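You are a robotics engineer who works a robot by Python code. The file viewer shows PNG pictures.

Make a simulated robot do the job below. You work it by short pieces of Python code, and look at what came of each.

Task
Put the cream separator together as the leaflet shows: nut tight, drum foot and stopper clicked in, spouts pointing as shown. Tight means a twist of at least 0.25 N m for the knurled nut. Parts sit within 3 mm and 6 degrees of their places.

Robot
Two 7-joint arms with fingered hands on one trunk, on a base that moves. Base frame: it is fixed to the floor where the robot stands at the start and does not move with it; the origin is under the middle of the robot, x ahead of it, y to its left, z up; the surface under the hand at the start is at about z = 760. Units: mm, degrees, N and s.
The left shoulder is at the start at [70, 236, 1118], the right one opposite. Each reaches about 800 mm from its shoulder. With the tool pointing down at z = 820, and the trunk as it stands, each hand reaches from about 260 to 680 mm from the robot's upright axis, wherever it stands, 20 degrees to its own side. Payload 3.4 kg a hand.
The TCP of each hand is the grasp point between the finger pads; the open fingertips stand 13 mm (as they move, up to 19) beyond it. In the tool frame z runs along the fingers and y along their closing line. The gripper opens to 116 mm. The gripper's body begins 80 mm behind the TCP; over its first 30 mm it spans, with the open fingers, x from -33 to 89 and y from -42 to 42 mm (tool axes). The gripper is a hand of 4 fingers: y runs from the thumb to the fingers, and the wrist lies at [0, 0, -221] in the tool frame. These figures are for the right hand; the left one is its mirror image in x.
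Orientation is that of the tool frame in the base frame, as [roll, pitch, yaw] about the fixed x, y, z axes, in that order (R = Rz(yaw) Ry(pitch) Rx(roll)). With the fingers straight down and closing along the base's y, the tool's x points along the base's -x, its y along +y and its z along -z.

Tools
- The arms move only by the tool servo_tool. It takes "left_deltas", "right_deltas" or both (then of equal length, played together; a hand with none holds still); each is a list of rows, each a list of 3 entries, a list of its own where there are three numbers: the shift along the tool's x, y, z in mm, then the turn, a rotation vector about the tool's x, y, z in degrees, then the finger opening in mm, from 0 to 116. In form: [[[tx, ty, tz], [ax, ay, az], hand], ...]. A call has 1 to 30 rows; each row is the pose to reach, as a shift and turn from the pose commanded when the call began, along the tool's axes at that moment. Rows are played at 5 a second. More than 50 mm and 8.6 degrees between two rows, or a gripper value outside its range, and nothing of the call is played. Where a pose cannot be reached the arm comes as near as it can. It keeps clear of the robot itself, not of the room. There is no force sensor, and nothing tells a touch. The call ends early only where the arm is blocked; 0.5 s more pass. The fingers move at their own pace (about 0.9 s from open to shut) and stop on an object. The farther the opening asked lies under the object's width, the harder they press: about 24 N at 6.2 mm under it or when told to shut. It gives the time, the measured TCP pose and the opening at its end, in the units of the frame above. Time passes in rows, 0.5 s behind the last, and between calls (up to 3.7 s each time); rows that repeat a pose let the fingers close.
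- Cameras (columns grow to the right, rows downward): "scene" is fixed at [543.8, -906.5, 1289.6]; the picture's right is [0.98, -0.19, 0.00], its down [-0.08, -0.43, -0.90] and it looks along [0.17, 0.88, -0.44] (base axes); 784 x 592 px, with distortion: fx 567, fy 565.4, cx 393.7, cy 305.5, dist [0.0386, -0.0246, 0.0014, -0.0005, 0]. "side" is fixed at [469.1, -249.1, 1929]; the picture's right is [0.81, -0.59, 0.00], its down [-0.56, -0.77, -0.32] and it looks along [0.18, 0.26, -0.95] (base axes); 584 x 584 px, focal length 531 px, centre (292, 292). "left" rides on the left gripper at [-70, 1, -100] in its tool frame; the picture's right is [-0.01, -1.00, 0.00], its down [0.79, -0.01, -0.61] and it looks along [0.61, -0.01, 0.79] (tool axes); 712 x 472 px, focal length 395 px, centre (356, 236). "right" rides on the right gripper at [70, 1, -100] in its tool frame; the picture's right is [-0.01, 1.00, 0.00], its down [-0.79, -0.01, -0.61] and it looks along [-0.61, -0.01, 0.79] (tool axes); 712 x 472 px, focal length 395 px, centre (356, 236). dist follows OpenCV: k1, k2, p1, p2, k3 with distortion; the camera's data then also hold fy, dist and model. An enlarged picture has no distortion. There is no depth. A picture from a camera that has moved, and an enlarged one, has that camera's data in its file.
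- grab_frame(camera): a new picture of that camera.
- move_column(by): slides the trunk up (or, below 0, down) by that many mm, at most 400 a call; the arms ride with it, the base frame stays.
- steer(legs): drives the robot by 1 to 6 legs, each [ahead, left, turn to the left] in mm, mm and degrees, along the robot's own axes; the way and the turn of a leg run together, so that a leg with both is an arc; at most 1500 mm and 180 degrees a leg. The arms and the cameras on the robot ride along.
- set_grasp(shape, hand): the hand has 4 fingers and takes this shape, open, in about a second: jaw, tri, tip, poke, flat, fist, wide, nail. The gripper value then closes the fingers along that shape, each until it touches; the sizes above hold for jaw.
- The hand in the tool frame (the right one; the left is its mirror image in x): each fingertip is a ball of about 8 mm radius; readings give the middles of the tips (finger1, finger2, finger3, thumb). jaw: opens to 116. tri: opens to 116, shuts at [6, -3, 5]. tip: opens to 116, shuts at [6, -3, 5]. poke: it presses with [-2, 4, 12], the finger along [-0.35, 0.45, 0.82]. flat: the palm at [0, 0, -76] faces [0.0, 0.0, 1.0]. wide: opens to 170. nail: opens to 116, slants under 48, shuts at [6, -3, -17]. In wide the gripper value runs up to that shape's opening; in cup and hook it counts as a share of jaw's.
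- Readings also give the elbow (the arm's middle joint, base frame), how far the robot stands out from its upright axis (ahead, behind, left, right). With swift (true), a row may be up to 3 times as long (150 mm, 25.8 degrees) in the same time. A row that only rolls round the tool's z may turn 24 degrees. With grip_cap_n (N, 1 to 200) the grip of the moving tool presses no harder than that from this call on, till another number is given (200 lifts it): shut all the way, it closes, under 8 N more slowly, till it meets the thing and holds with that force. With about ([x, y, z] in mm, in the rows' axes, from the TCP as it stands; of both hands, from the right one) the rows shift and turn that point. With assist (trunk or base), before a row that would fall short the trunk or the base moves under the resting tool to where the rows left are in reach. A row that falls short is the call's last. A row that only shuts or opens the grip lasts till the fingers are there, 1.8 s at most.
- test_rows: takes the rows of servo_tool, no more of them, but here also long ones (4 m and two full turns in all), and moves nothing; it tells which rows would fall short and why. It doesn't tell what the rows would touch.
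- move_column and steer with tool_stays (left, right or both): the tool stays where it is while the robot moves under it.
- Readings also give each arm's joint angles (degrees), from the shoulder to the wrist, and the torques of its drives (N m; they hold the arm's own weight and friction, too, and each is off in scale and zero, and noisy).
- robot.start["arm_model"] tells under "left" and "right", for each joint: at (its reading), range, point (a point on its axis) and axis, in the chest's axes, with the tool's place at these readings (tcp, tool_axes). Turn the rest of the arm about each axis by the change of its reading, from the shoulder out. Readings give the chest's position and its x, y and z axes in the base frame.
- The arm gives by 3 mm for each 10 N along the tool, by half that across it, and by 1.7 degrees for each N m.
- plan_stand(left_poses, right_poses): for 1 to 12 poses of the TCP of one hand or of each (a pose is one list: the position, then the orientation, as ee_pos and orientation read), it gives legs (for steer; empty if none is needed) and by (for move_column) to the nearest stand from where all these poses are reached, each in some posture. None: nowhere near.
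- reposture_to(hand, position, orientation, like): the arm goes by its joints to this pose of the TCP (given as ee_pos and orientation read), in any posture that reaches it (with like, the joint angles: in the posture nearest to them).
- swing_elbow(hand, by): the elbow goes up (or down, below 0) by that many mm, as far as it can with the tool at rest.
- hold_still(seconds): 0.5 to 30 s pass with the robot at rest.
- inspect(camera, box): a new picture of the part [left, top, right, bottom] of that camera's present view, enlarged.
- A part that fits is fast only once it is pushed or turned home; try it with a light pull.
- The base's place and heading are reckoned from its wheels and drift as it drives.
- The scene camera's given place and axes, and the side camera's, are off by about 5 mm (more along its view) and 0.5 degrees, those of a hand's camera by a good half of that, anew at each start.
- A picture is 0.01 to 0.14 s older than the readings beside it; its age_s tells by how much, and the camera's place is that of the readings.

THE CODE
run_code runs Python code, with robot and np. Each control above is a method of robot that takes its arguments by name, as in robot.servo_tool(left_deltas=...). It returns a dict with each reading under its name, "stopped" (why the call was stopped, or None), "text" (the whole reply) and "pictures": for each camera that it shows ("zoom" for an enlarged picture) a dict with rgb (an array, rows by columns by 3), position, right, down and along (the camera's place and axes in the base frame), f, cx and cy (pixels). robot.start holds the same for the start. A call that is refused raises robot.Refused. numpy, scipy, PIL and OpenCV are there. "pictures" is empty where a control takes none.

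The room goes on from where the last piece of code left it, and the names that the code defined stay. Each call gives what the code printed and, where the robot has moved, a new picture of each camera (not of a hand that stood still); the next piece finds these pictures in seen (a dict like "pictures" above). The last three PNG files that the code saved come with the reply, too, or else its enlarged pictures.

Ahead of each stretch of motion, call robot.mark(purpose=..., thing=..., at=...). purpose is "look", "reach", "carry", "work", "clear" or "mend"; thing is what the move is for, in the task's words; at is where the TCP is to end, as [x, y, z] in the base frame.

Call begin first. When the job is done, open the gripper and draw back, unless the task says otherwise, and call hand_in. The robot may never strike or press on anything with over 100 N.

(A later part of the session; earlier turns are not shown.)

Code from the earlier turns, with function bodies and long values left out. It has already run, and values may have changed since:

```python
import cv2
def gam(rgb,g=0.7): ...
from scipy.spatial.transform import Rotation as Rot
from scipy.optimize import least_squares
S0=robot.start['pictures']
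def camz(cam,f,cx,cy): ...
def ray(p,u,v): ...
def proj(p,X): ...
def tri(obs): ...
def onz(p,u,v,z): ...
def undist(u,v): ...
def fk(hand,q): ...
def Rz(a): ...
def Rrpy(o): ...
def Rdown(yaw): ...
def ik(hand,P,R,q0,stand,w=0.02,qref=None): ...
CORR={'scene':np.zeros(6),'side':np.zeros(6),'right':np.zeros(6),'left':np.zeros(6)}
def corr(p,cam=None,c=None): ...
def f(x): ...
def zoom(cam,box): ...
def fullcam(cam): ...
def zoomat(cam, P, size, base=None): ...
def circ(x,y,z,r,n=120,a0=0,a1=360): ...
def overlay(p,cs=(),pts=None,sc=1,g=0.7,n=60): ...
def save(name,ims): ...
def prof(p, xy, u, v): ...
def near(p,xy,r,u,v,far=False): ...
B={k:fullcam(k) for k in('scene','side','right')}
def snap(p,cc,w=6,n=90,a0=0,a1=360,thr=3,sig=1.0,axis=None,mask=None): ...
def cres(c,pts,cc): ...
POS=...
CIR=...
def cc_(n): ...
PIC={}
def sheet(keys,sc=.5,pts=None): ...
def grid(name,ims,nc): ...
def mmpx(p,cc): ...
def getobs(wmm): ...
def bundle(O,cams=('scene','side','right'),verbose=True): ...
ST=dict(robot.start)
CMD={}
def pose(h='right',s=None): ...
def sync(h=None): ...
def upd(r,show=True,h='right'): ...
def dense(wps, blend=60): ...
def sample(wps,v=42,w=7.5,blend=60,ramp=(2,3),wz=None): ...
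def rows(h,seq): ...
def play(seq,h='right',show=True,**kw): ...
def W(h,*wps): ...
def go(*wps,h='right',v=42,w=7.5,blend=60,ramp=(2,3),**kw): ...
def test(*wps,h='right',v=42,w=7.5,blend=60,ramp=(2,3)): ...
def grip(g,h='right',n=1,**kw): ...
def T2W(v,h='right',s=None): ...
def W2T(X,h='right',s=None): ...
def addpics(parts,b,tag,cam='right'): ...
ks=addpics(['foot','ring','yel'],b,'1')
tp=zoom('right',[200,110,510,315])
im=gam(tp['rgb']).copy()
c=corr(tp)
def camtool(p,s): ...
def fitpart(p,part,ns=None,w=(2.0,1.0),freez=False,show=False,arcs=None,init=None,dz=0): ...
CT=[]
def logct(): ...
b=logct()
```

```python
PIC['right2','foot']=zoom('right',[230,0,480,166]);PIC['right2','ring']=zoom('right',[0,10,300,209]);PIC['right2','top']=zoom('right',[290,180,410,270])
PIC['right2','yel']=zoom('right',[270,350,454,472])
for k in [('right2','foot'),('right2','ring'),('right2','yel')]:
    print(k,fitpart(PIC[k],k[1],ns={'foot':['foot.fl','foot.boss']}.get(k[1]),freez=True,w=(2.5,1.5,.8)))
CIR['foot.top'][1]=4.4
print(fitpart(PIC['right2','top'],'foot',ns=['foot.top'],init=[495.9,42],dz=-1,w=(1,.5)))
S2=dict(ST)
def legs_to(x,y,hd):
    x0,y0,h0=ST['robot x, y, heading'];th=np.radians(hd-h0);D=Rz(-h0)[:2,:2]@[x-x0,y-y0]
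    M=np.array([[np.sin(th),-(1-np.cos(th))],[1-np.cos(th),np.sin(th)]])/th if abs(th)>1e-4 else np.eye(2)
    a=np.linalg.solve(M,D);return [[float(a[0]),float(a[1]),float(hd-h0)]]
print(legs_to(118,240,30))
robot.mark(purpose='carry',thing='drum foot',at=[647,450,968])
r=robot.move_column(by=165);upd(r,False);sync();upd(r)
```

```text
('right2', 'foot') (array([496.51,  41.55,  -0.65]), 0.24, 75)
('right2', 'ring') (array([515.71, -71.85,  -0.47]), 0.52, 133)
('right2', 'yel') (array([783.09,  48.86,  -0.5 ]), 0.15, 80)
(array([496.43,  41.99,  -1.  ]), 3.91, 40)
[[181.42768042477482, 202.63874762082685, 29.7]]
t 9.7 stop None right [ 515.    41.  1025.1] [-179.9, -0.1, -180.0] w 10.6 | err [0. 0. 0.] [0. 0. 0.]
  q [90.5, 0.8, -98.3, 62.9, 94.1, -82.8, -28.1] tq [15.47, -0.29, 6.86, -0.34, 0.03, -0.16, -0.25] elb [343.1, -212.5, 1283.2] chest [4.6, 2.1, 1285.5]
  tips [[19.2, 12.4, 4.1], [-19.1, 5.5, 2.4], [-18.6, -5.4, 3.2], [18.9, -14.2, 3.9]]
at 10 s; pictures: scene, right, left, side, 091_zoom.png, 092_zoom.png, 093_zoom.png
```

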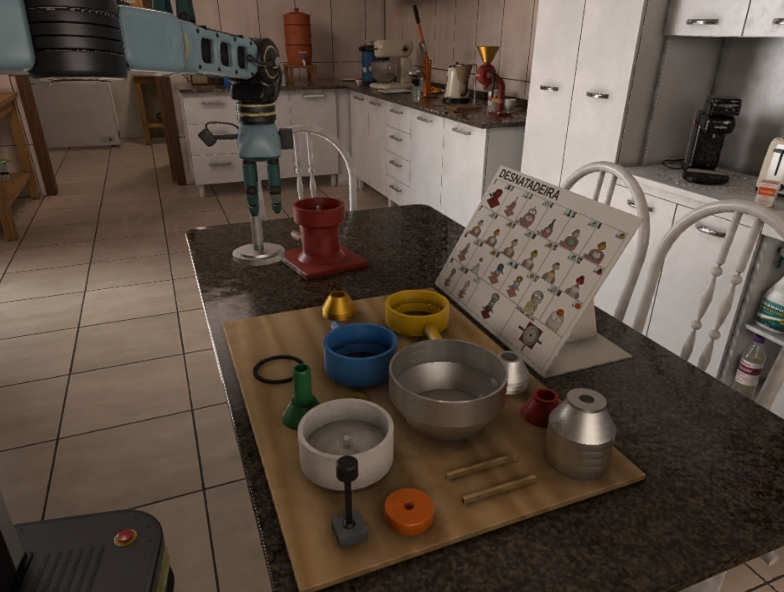

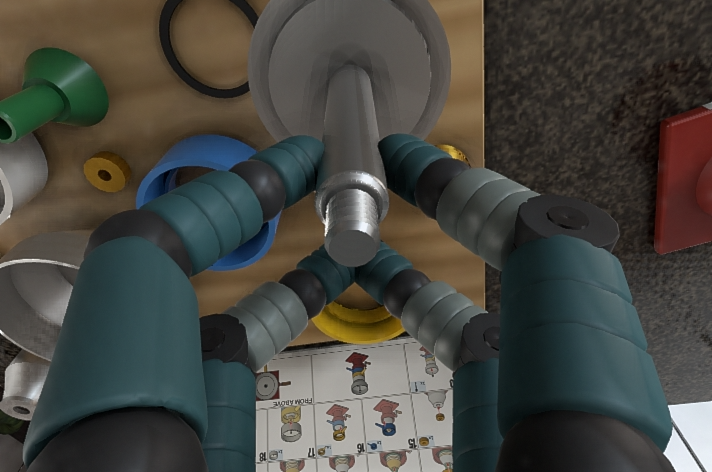

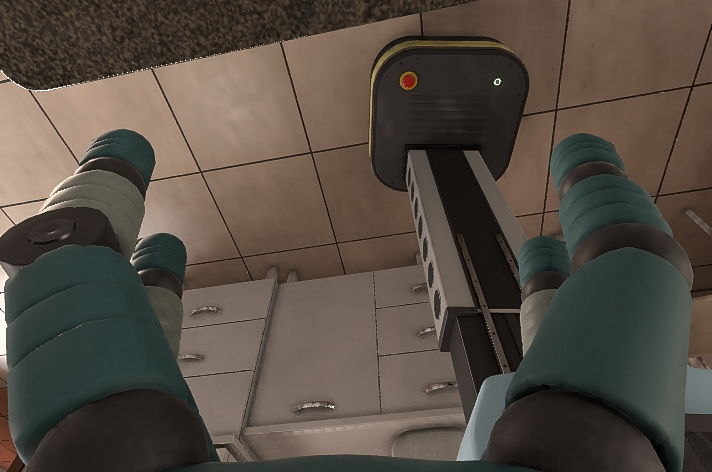

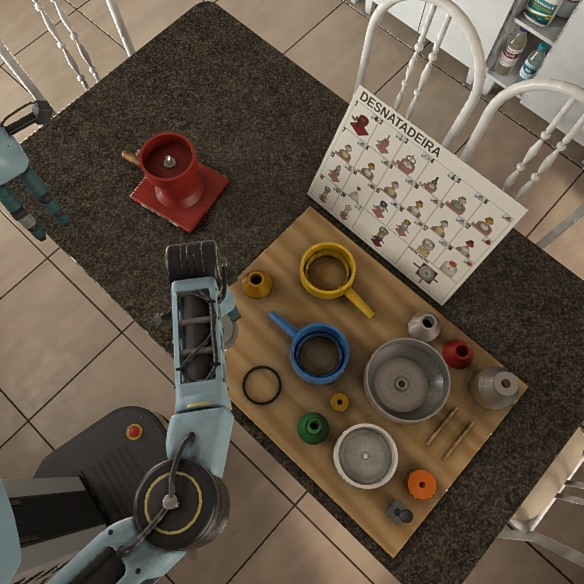

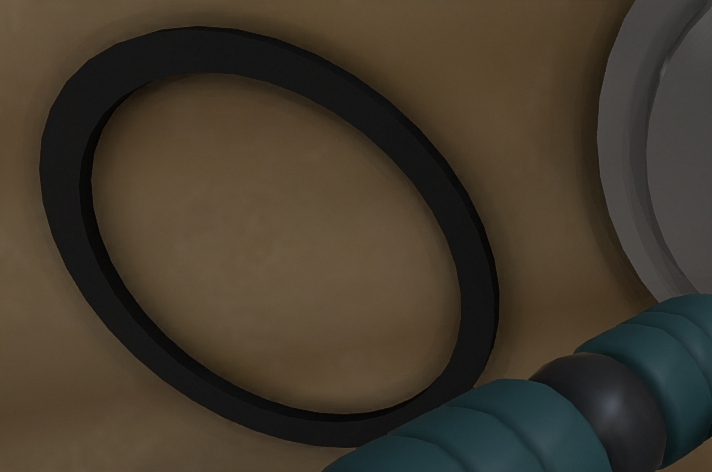

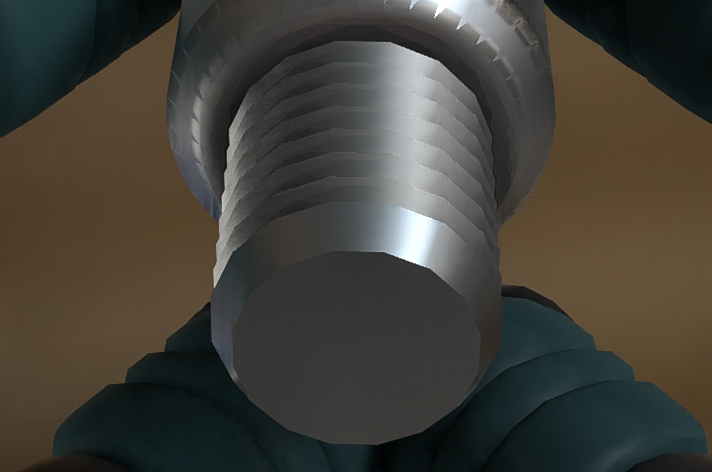

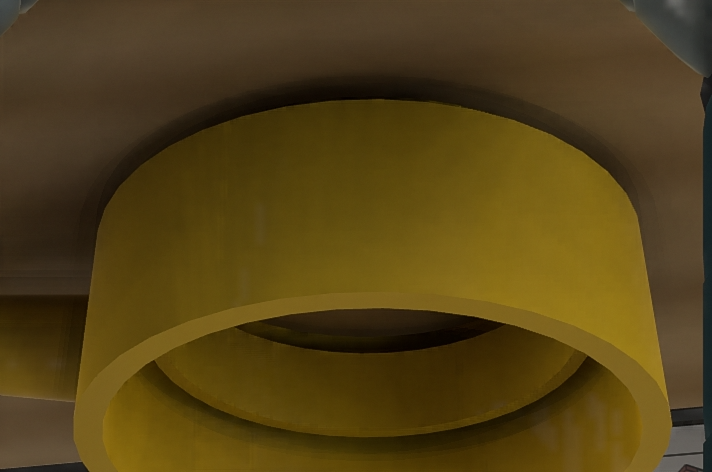

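```python
b=logct()
PIC['right3','green']=zoom('right',[0,30,180,149]);PIC['right3','nut']=zoom('right',[45,130,165,210])
for k in [('right3','green'),('right3','nut')]: print(k,POS[k[1]],fitpart(PIC[k],k[1],freez=True,w=(2.5,1.5,.8)))
r=robot.steer(legs=legs_to(118,240,30));upd(r,False);sync();upd(r);print(ST['robot x, y, heading'])
b=logct()
save('a.png',gam(b['rgb']))
```

```text
cam in tool [ 69.07   1.43 -98.58] [-29.16 -29.43  87.07]
('right3', 'green') [np.float64(551.75937266184), np.float64(-209.93395021912576)] (array([ 550.5 , -209.06,   -0.14]), 0.09, 86)
('right3', 'nut') [np.float64(628.5237451955624), np.float64(-200.4777837992611)] (array([ 627.44, -200.02,   -0.54]), 0.43, 145)
t 12.1 stop None right [ 542.4  541.8 1023.4] [-179.8, -0.1, -149.3] w 10.6 | err [0. 0. 0.] [0. 0. 0.]
  q [90.4, 0.7, -98.3, 63.0, 94.1, -82.8, -28.1] tq [15.09, -0.2, 7.09, -0.9, 0.05, -0.18, -0.26] elb [526.4, 233.6, 1285.2] chest [123.8, 245.9, 1285.2]
  tips [[19.2, 12.4, 4.1], [-19.1, 5.5, 2.4], [-18.6, -5.4, 3.2], [18.9, -14.2, 3.9]]
[120.7, 240.1, 30.5]
  cam in tool [ 70.06   1.03 -98.18] [-29.15 -29.46  86.99]
at 12 s; pictures: scene, right, left, side, a.png
```

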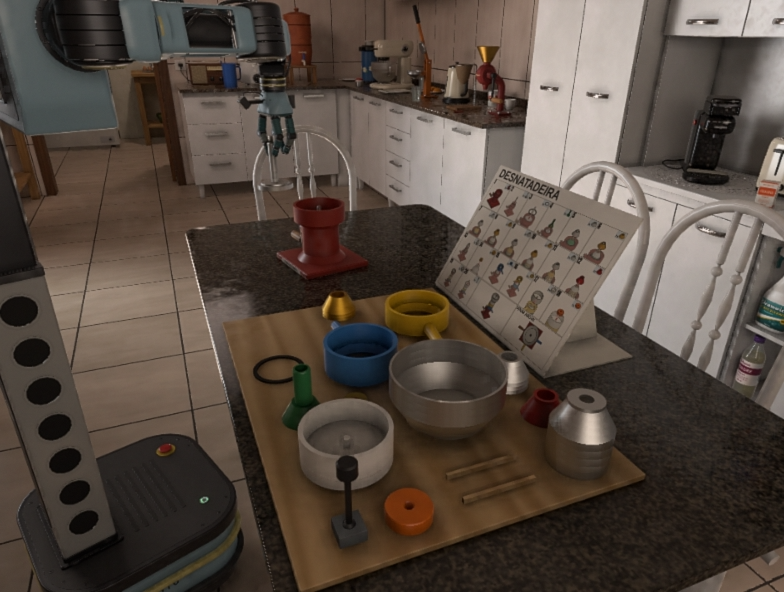

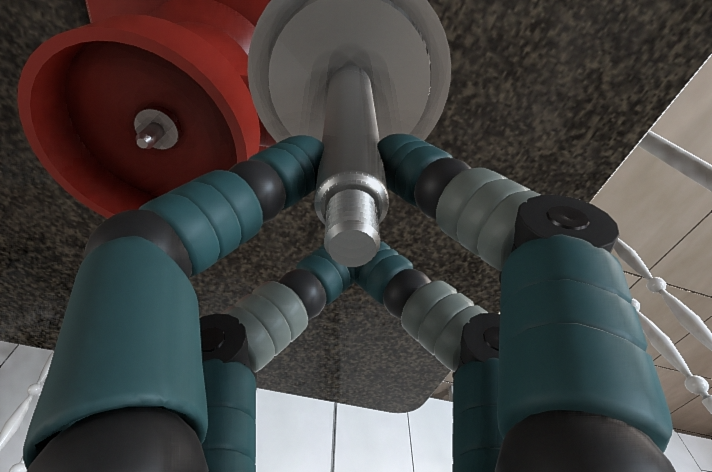

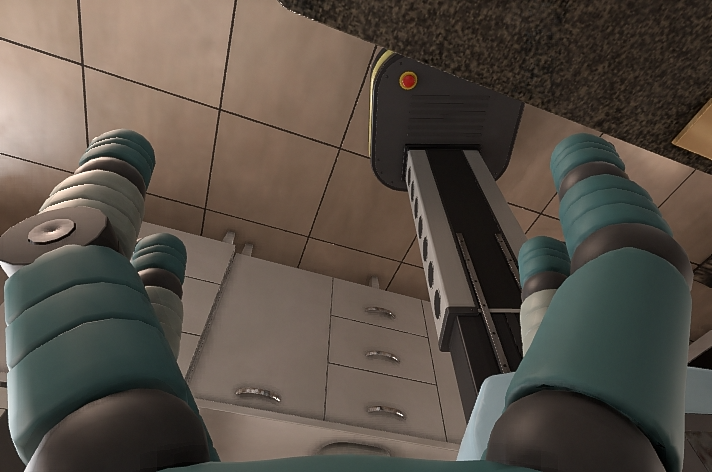

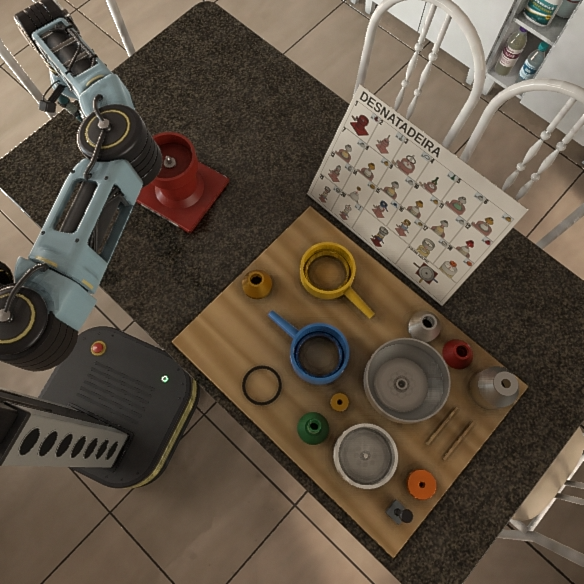

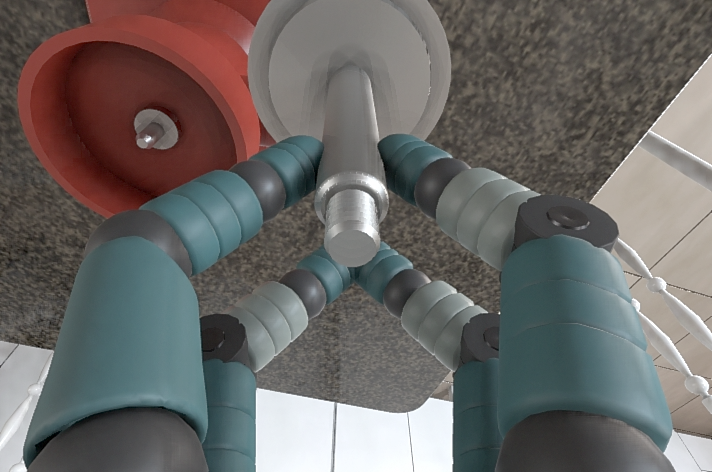

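```python
ph=zoom('right',[0,10,330,229]);pp=zoom('right',[95,90,215,170]);pf=zoom('right',[230,0,480,166]);pt=zoom('right',[290,180,410,270])
ps=zoom('side',[120,110,220,210])
c=corr(pp)
print(onz(corr(b),146,140,906),onz(corr(b),157,129,880))
save('a.png',[gam(pp['rgb']),gam(ph['rgb'])]);save('b.png',[gam(ps['rgb']),gam(pf['rgb'])])
```

```text
[624.1  449.54 906.  ] [630.19 446.96 880.  ]
at 12 s; pictures: a.png, b.png
```

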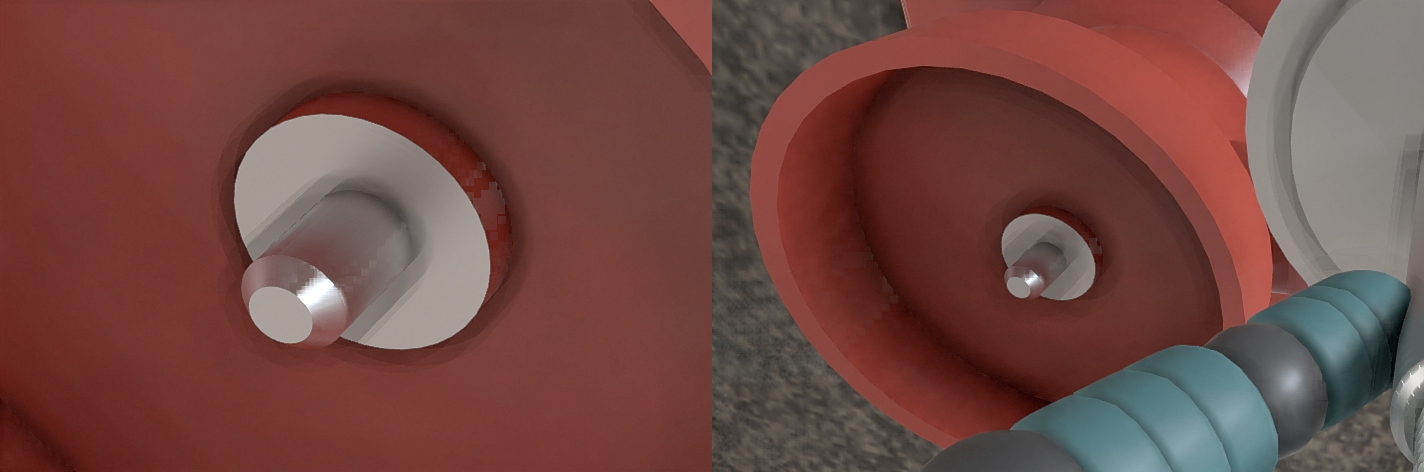

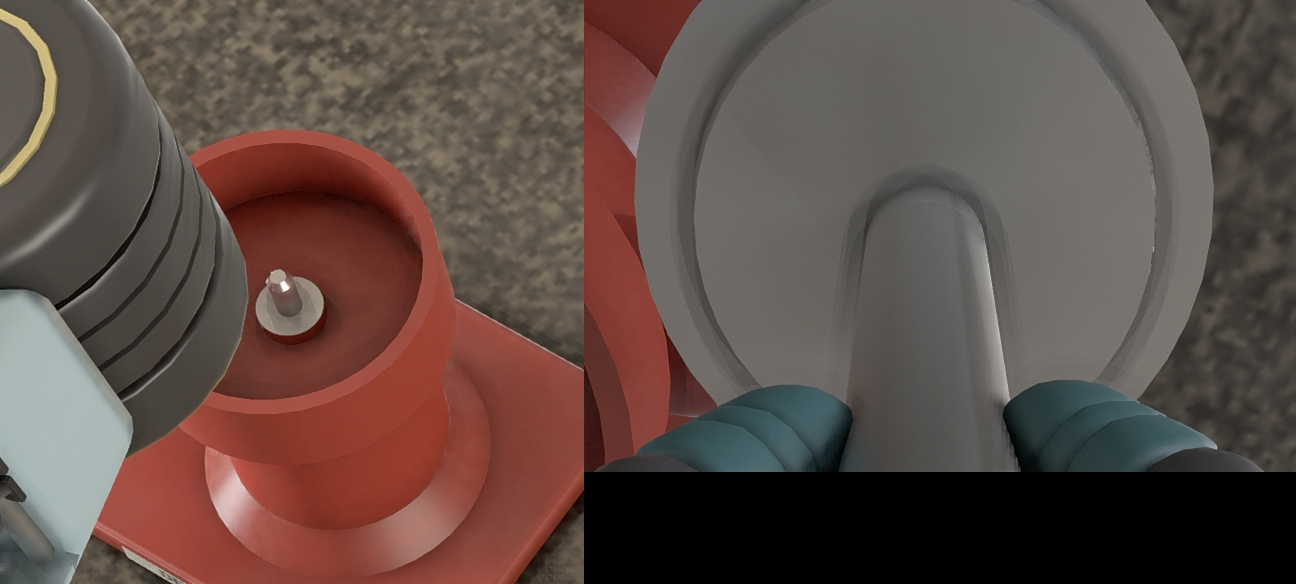

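```python
x,im=fitpart(ph,'hous',init=[624.3,449.5],w=(3,2,1,.6),freez=True,show=True);print(x);H1=x
def fitzr(p,xy,z,r,w=(1.5,.7),arc=(0,360)):
    c=corr(p);y=np.array([z,r],float)
    for wm in w:
        cc=(*xy,*y);pts=snap(p,cc,w=max(2.5,wm/mmpx(p,cc)),n=72,a0=arc[0],a1=arc[1])
        s=least_squares(lambda y:cres(c,pts,(*xy,*y)),y,loss='cauchy');y=s.x
    return y,round(float(np.median(abs(s.fun))),2)
def zon(p,xy,u,v):
    o,d=ray(corr(p),u,v);t=((np.array(xy)-o[:2])@d[:2])/(d[:2]@d[:2]);return o+t*d
print(zon(pp,x[:2],281,315),zon(pp,x[:2],363,232))
print(fitzr(pp,x[:2],zon(pp,x[:2],281,315)[2],3),fitzr(pp,x[:2],zon(pp,x[:2],363,232)[2],13))
# rigid body of revolution with tilt
def tiltcam(c,X0,tl):
    # camera expressed in the frame of a body whose origin X0 and tilt (rotvec xy, deg)
    R=Rot.from_rotvec(np.radians([tl[0],tl[1],0])).as_matrix();q=dict(c)
    q.update(position=R.T@(np.array(c['position'])-X0),right=R.T@c['right'],down=R.T@c['down'],along=R.T@c['along'],cam='none');return q
CORR['none']=np.zeros(6)
def fitbody(obs,X0,tl=(0,0),w=(2,1,.6),tsig=3,zsig=30,show=True):
    # obs: list of (pic, z_rel, r[, (a0,a1)])
    x=np.r_[X0,tl].astype(float);xi=x.copy();cs=[corr(o[0]) for o in obs]
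    for o in obs: snap(o[0],(0,0,0,1),n=1)
    for wm in w:
        PT=[]
        for o,c in zip(obs,cs):
            q=tiltcam(c,x[:3],x[3:]);cc=(0,0,o[1],o[2]);a=o[3] if len(o)>3 else (0,360)
            PT.append(snap(q,cc,w=max(2.5,wm/mmpx(q,cc)),n=72,a0=a[0],a1=a[1]))
        def f(y): return np.r_[np.concatenate([cres(tiltcam(c,y[:3],y[3:]),pts,(0,0,o[1],o[2])) for o,c,pts in zip(obs,cs,PT) if len(pts)]),3*(y[3:]-xi[3:])/tsig,3*(y[2]-xi[2])/zsig]
        s=least_squares(f,x,loss='cauchy',f_scale=1.);x=s.x
    ims={}
    if show:
        for o,c,pts in zip(obs,cs,PT):
            k=id(o[0]);q=tiltcam(c,x[:3],x[3:])
            if k not in ims: ims[k]=gam(o[0]['rgb']).copy()
            for u,v in proj(q,circ(0,0,o[1],o[2],n=48)): cv2.circle(ims[k],(int(u),int(v)),1,(0,255,0),-1)
            for u,v in pts: cv2.circle(ims[k],(int(u),int(v)),1,(255,0,255),-1)
    return x,round(float(np.median(abs(s.fun))),2),list(ims.values())
# size of the spindle's top face, from the view before lifting
p=PIC['right2','top'];print(onz(corr(p),357,348,895.6),onz(corr(p),233,348,895.6),onz(corr(p),481,348,895.6))
X=T2W([19,-1.5,88]);xb,e,ims=fitbody([(pf,10.3,43.8),(pf,14.3,34.3),(pt,123.8,4.1)],X,tl=(0,0),w=(3,2,1,.5));print(xb,e,W2T(xb[:3]))
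save('a.png',[im]+ims)
```

```text
[627.9  447.89   0.32]
[627.91 447.93 905.17] [627.83 447.72 884.59]
(array([905.23,   3.  ]), 0.26) (array([885.04,  12.99]), 0.6)
[496.29  41.51 895.6 ] [496.26  36.61 895.6 ] [496.32  46.41 895.6 ]
[527.39 530.76 934.4    0.23  -0.87] 0.57 [18.39 -1.52 89.04]
at 12 s; pictures: none, as the robot has not moved
```

```python
CIR['foot.top'][1]=4.9
xb,e,ims=fitbody([(pf,10.2,43.8),(pf,14.2,34.3),(pt,123.7,4.9)],xb[:3],tl=xb[3:],w=(1.5,1,.5));print(xb,e,W2T(xb[:3]))
Rb=Rot.from_rotvec(np.radians([xb[3],xb[4],0])).as_matrix();print('axis world',Rb[:,2]*100,'in tool',pose()[1].T@Rb[:,2]*100)
grid('a.png',[im]+ims,2)
```

```text
[527.43 530.74 934.43  -0.09  -1.18] 0.46 [18.36 -1.56 89.01]
axis world [-2.05  0.15 99.98] in tool [  1.86   0.83 -99.98]
at 12 s; pictures: a.png
```

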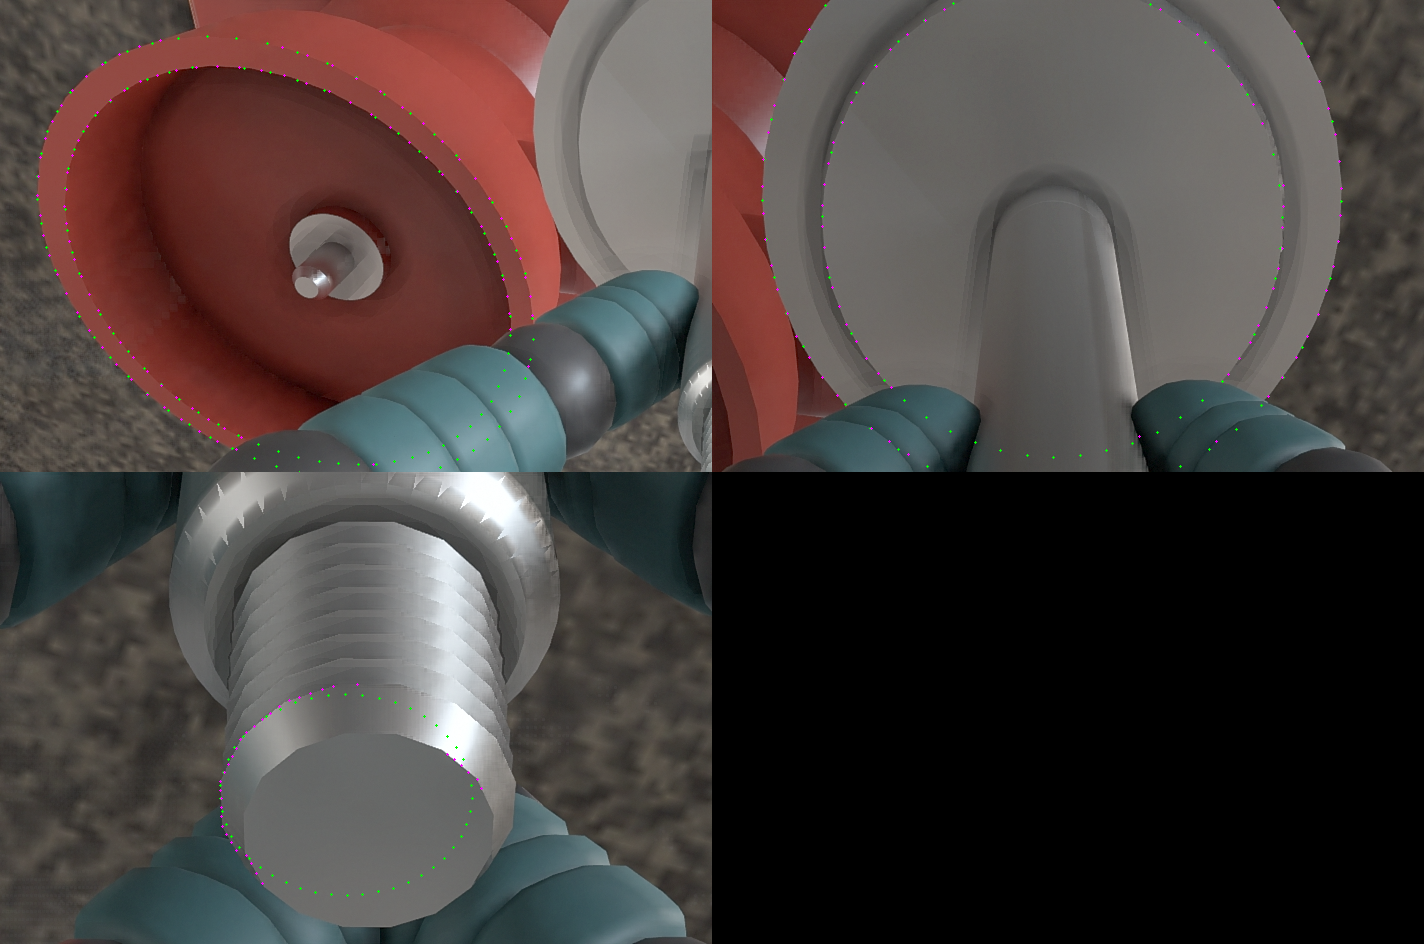

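```python
top=onz(corr(pt),369,358,xb[2]+123.7);ax=(top-xb[:3])/123.7;tl=np.degrees([-ax[1],ax[0]]);print(top,tl)
xb,e,ims=fitbody([(pf,10.2,43.8),(pf,14.2,34.3),(pt,123.7,4.9)],xb[:3],tl=tl,w=(.5,.4));print(xb,e,W2T(xb[:3]))
Rb=Rot.from_rotvec(np.radians([xb[3],xb[4],0])).as_matrix();print('axis world',Rb[:,2]*100,'in tool',pose()[1].T@Rb[:,2]*100)
save('a.png',ims)
```

```text
[ 525.79  532.46 1058.13] [-0.8  -0.76]
[527.3  530.63 934.69  -0.84  -0.69] 0.3 [18.53 -1.58 88.75]
axis world [-1.21  1.47 99.98] in tool [  0.46   1.53 -99.99]
at 12 s; pictures: a.png
```

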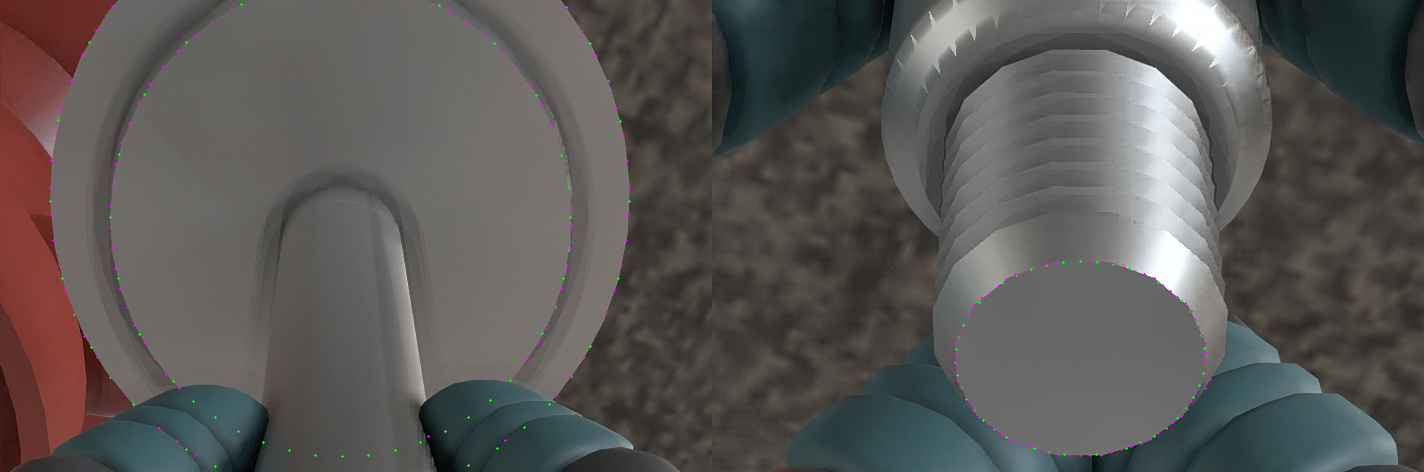

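```python
def moved(xb,target,yaw=0,h='right',right=1.0):
    Rb=Rot.from_rotvec(np.radians([xb[3],xb[4],0])*right).as_matrix();D=Rz(yaw)@Rb.T;P,R=CMD[h]
    return np.array(target,float)+D@(P-xb[:3]),D@R
HX=np.array([627.9,447.9]);POS['hous']=list(HX);CIR['hous.i'][0]=CIR['hous.o'][0]=910.2
P,R=moved(xb,[*HX,910]);print(P)
robot.mark(purpose='carry',thing='drum foot',at=(P-[0,0,25]).round(0).tolist())
r=go((P+[0,0,22],R),(P,R),v=35,blend=25)
b=logct()
ph=zoom('right',[190,0,520,219]);pt=zoom('right',[290,180,410,270])
x,im=fitpart(ph,'hous',w=(2,1,.6),freez=True,show=True);print('housing',x)
xb,e,ims=fitbody([(ph,10.2,43.8),(ph,14.2,34.3),(pt,123.7,4.9)],T2W([18.53,-1.58,88.75]),tl=(0,0),w=(.8,.5));print(xb,e,W2T(xb[:3]))
grid('a.png',[im]+ims,2)
```

```text
[644.08 457.77 998.68]
t 14.1 stop None right [643.1 456.6 999.8] [179.0, -0.5, -149.4] w 10.6 | err [-0.98 -1.17  1.12] [-0.01  0.26 -0.1 ]
  q [88.6, 17.8, -99.5, 66.9, 93.6, -79.9, -41.3] tq [15.14, -1.1, 6.78, -0.19, 0.09, -0.18, -0.26] elb [560.7, 160.3, 1272.5] chest [125.2, 243.6, 1283.5]
  tips [[19.2, 12.4, 4.1], [-19.1, 5.5, 2.4], [-18.6, -5.4, 3.2], [18.9, -14.2, 3.9]]
  cam in tool [ 69.69  -1.49 -99.14] [-29.01 -29.5   86.89]
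housing [628.43 446.33   1.63]
[625.71 446.33 911.62  -0.01   0.36] 1.42 [19.43 -1.53 88.34]
at 14 s; pictures: scene, right, left, side, a.png
```

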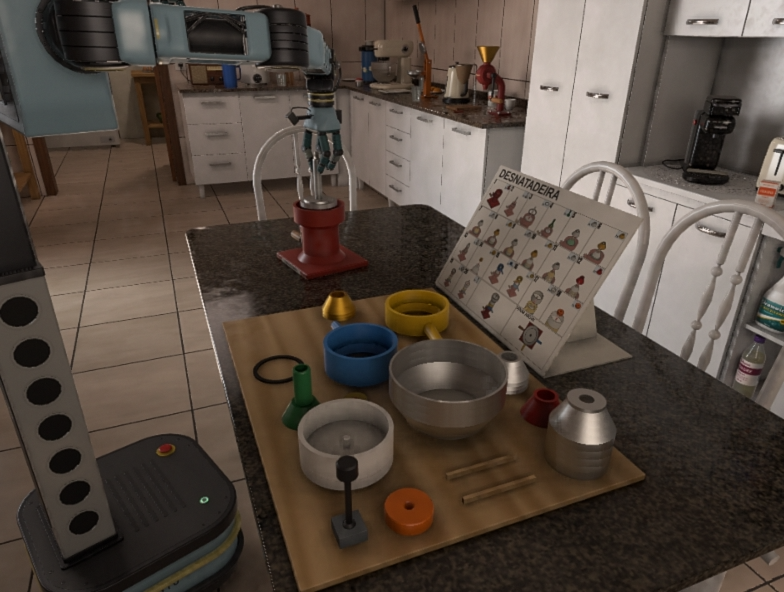

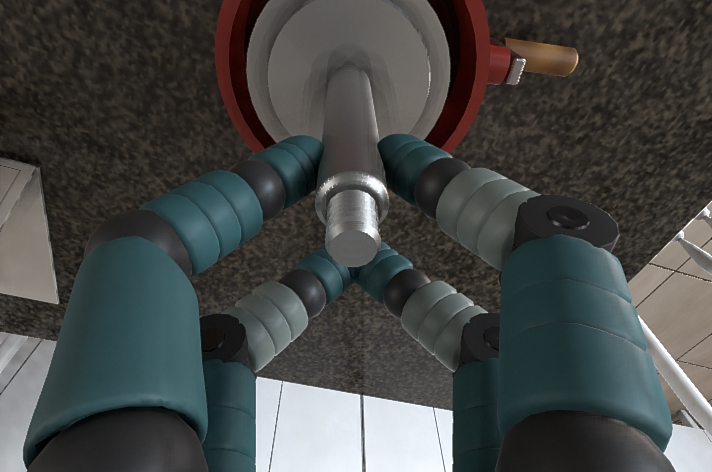

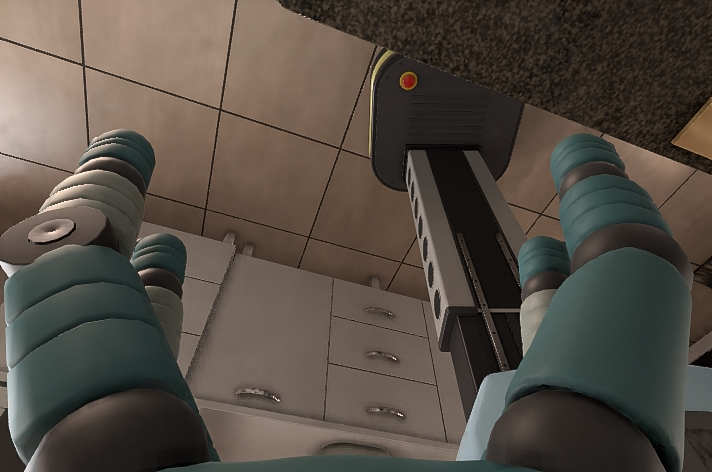

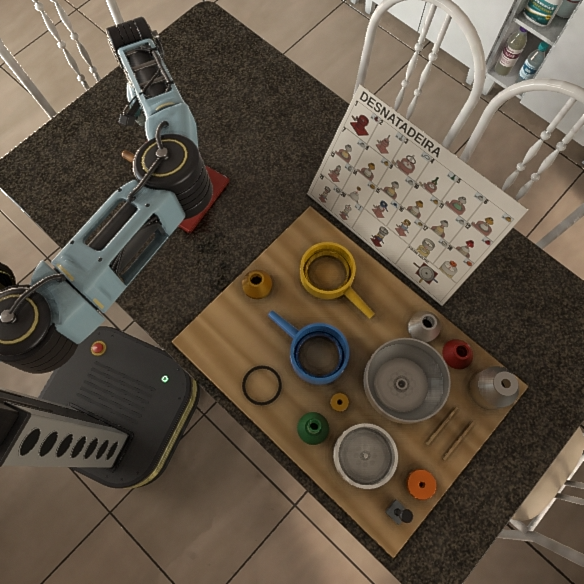

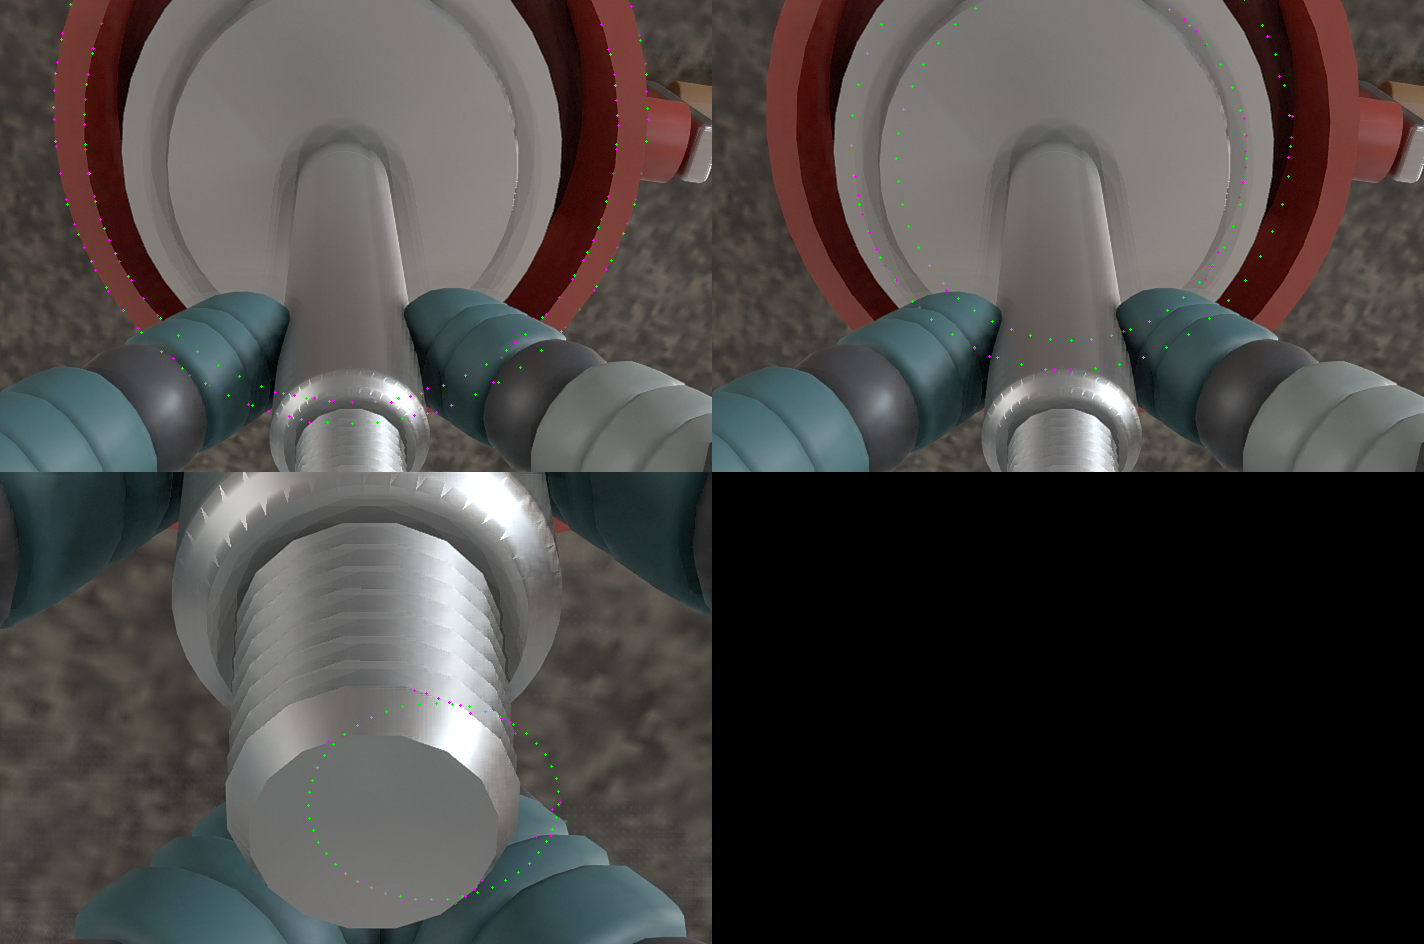

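```python
MP=np.array([69.4,0.7,-98.7]);MR=Rot.from_rotvec(np.radians([-29.12,-29.45,86.98])).as_matrix()
def tie(p,s=None):
    if p['cam']!='right': return p
    P,R=pose('right',s);A=R@MR;p['rep']=(p['position'],p['right'],p['down'],p['along'])
    p.update(position=P+R@MP,right=A[:,0],down=A[:,1],along=A[:,2]);return p
def zoom(cam,box):
    p=dict(robot.inspect(camera=cam,box=[int(round(b)) for b in box])['pictures']['zoom']);p['cam']=cam;return tie(p)
def fullcam(cam):
    p=dict(robot.grab_frame(camera=cam)['pictures'][cam]);p['cam']=cam;return tie(p)
def logct():
    p=fullcam('right');q=dict(zip(('position','right','down','along'),p['rep']));CT.append((ST['time_s'],*camtool(q,ST),ST['right_ee_pos']));print('  cam in tool',CT[-1][1]);return p
ph=zoom('right',[190,0,520,219]);pt=zoom('right',[290,180,410,270])
x,im=fitpart(ph,'hous',w=(2,1,.6),freez=True,show=True,arcs={'hous.i':(80,340),'hous.o':(80,340)});print('housing',x)
X=T2W([17.9,-2,88.3]);top=onz(corr(pt),373,359,X[2]+123.7);ax=(top-X)/123.7;tl=np.degrees([-ax[1],ax[0]])
xb,e,ims=fitbody([(ph,10.2,43.8),(ph,14.2,34.3)],X,tl=tl,w=(1.5,.8,.5),tsig=.3)
top=onz(corr(pt),373,359,xb[2]+123.7);ax=(top-xb[:3])/123.7;tl=np.degrees([-ax[1],ax[0]])
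xb,e,ims=fitbody([(ph,10.2,43.8),(ph,14.2,34.3),(pt,123.7,4.9)],xb[:3],tl=tl,w=(.5,.4));print(xb,e,W2T(xb[:3]))
grid('a.png',[im]+ims,2)
```

```text
housing [627.5 448.8   1.3]
[627.2  446.23 911.74  -0.36   0.25] 0.35 [18.2  -2.37 88.2 ]
at 14 s; pictures: a.png
```

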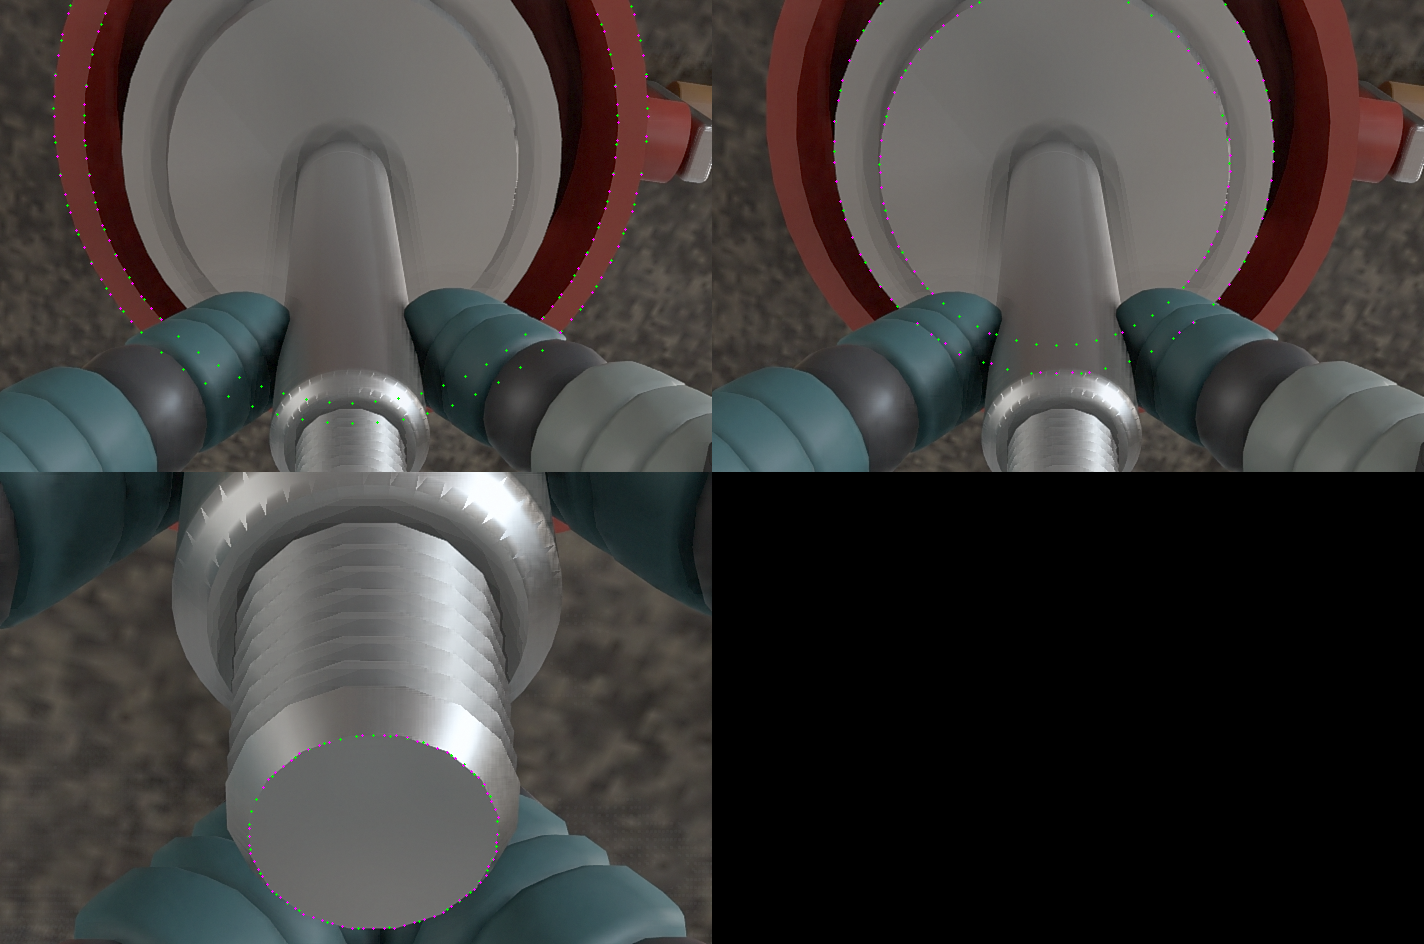

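```python
P,R=moved(xb,[627.5,448.8,909]);print(P,CMD['right'][0])
PF=P-[0,0,22.7]
robot.mark(purpose='work',thing='drum foot',at=PF.round(0).tolist())
r=play([(P,R,0)]+[(P-[0,0,d],R,0) for d in (1.5,4,8,12,16,19.5,22.7)])
def footcheck(show=False):
    ph=zoom('right',[170,0,540,245]);pt=zoom('right',[290,180,410,270])
    x,im=fitpart(ph,'hous',w=(2,1,.6),freez=True,show=True,arcs={'hous.i':(80,340),'hous.o':(80,340)});print('housing',x)
    X=T2W(FT);xb,e,ims=fitbody([(ph,10.2,43.8),(ph,14.2,34.3)],X,tl=(0,0),w=(2.5,1.5,.8,.5),tsig=.3);print('foot',xb,e,W2T(xb[:3]),'bottom over collar',xb[2]-885-x[2])
    save('a.png',[im]+ims+[gam(pt['rgb'])]);return xb,x
FT=[18.2,-2.37,88.2];xb,x=footcheck()
```

```text
[643.99 459.79 996.08] [644.08 457.77 998.68]
t 16.1 stop None right [643.8 456.1 975.6] [178.8, -0.2, -149.3] w 10.6 | err [-0.19 -3.69  2.22] [-0.05  0.36 -0.  ]
  q [86.0, 17.2, -99.9, 65.6, 91.9, -77.4, -41.7] tq [13.91, -0.55, 6.47, -0.35, 0.12, -0.16, -0.33] elb [560.9, 162.3, 1259.7] chest [124.9, 243.4, 1283.6]
  tips [[19.2, 12.4, 4.1], [-19.1, 5.5, 2.4], [-18.6, -5.4, 3.2], [18.9, -14.2, 3.9]]
housing [628.8  446.57   1.12]
foot [628.45 446.3  887.52  -0.01   0.01] 0.17 [17.89 -2.43 88.11] bottom over collar 1.4076957815415652
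at 16 s; pictures: scene, right, side
```

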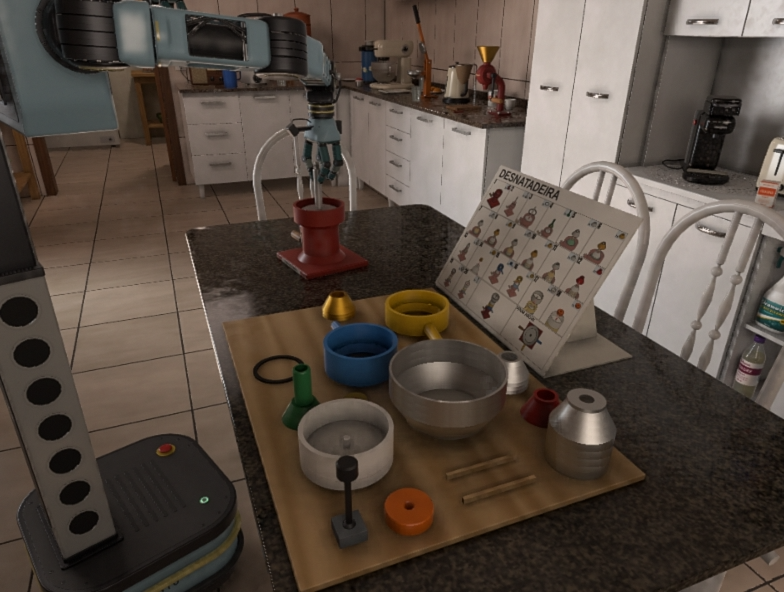

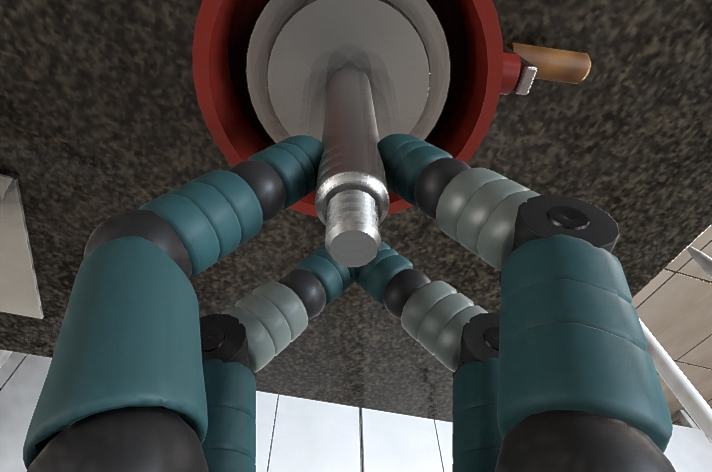

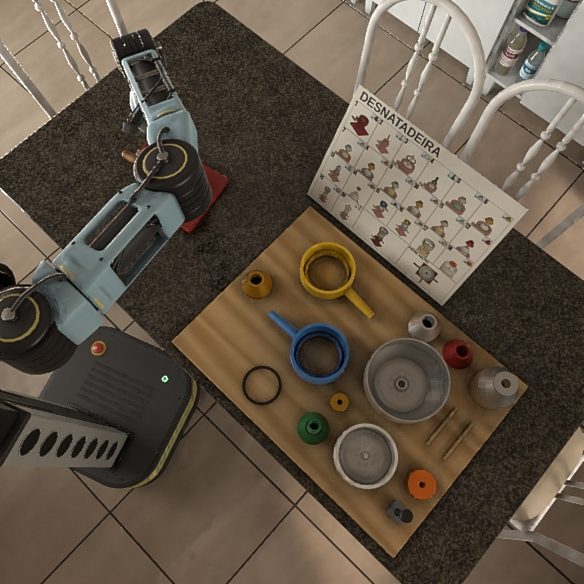

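```python
P,R=CMD['right']
r=play([(P-[0,0,d],R,0) for d in (2,4,6,7)])
xb,x=footcheck()
```

```text
t 17.1 stop None right [643.2 456.4 974.4] [178.7, -0.3, -149.3] w 10.9 | err [-0.79 -3.39  8.02] [-0.01  0.5  -0.  ]
  q [85.5, 16.8, -99.8, 64.5, 92.0, -77.3, -42.3] tq [8.44, -1.19, 3.16, 0.14, 0.15, -0.34, -0.28] elb [559.3, 168.1, 1258.5] chest [122.6, 242.6, 1282.9]
  tips [[19.2, 12.4, 4.1], [-19.1, 5.5, 2.4], [-18.6, -5.4, 3.2], [19.1, -13.6, 3.2]]
housing [627.89 446.77   1.83]
foot [627.81 446.74 887.23   0.01   0.  ] 0.18 [17.71 -2.43 87.23] bottom over collar 0.4009389447916998
at 17 s; pictures: scene, side
```

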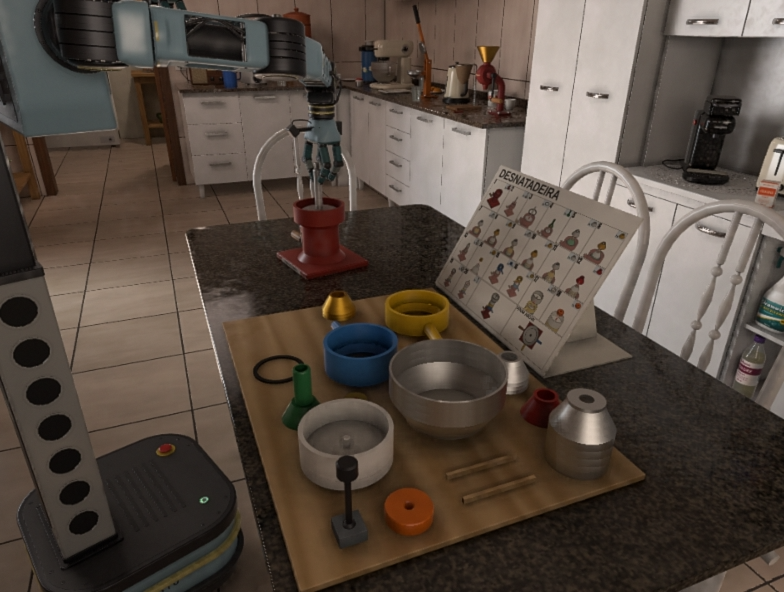

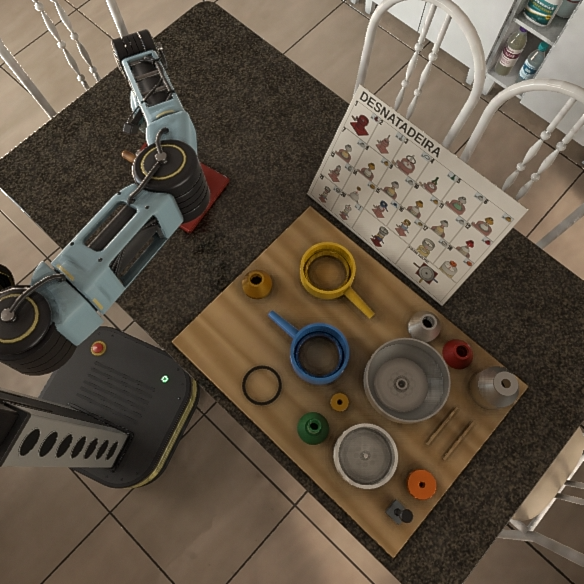

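```python
P,R=CMD['right']
r=play([(P+[0,0,d],R,0) for d in (4,8,10)])
xb,x=footcheck()
```

```text
t 18.1 stop None right [643.4 456.5 974.8] [178.8, 0.2, -149.3] w 10.9 | err [-0.59 -3.29 -1.58] [ 0.16  0.02 -0.  ]
  q [85.9, 17.7, -99.7, 66.6, 91.3, -77.2, -40.9] tq [18.66, 0.17, 8.29, -0.21, 0.07, -0.35, -0.24] elb [559.2, 158.8, 1259.2] chest [124.7, 244.4, 1282.7]
  tips [[19.2, 12.4, 4.1], [-19.1, 5.5, 2.4], [-18.6, -5.4, 3.2], [19.4, -14.2, 4.1]]
housing [628.06 446.8    0.87]
foot [627.98 446.74 886.3    0.    -0.01] 0.16 [18.55 -2.37 88.41] bottom over collar 0.4260087263229938
at 18 s; pictures: scene, side
```

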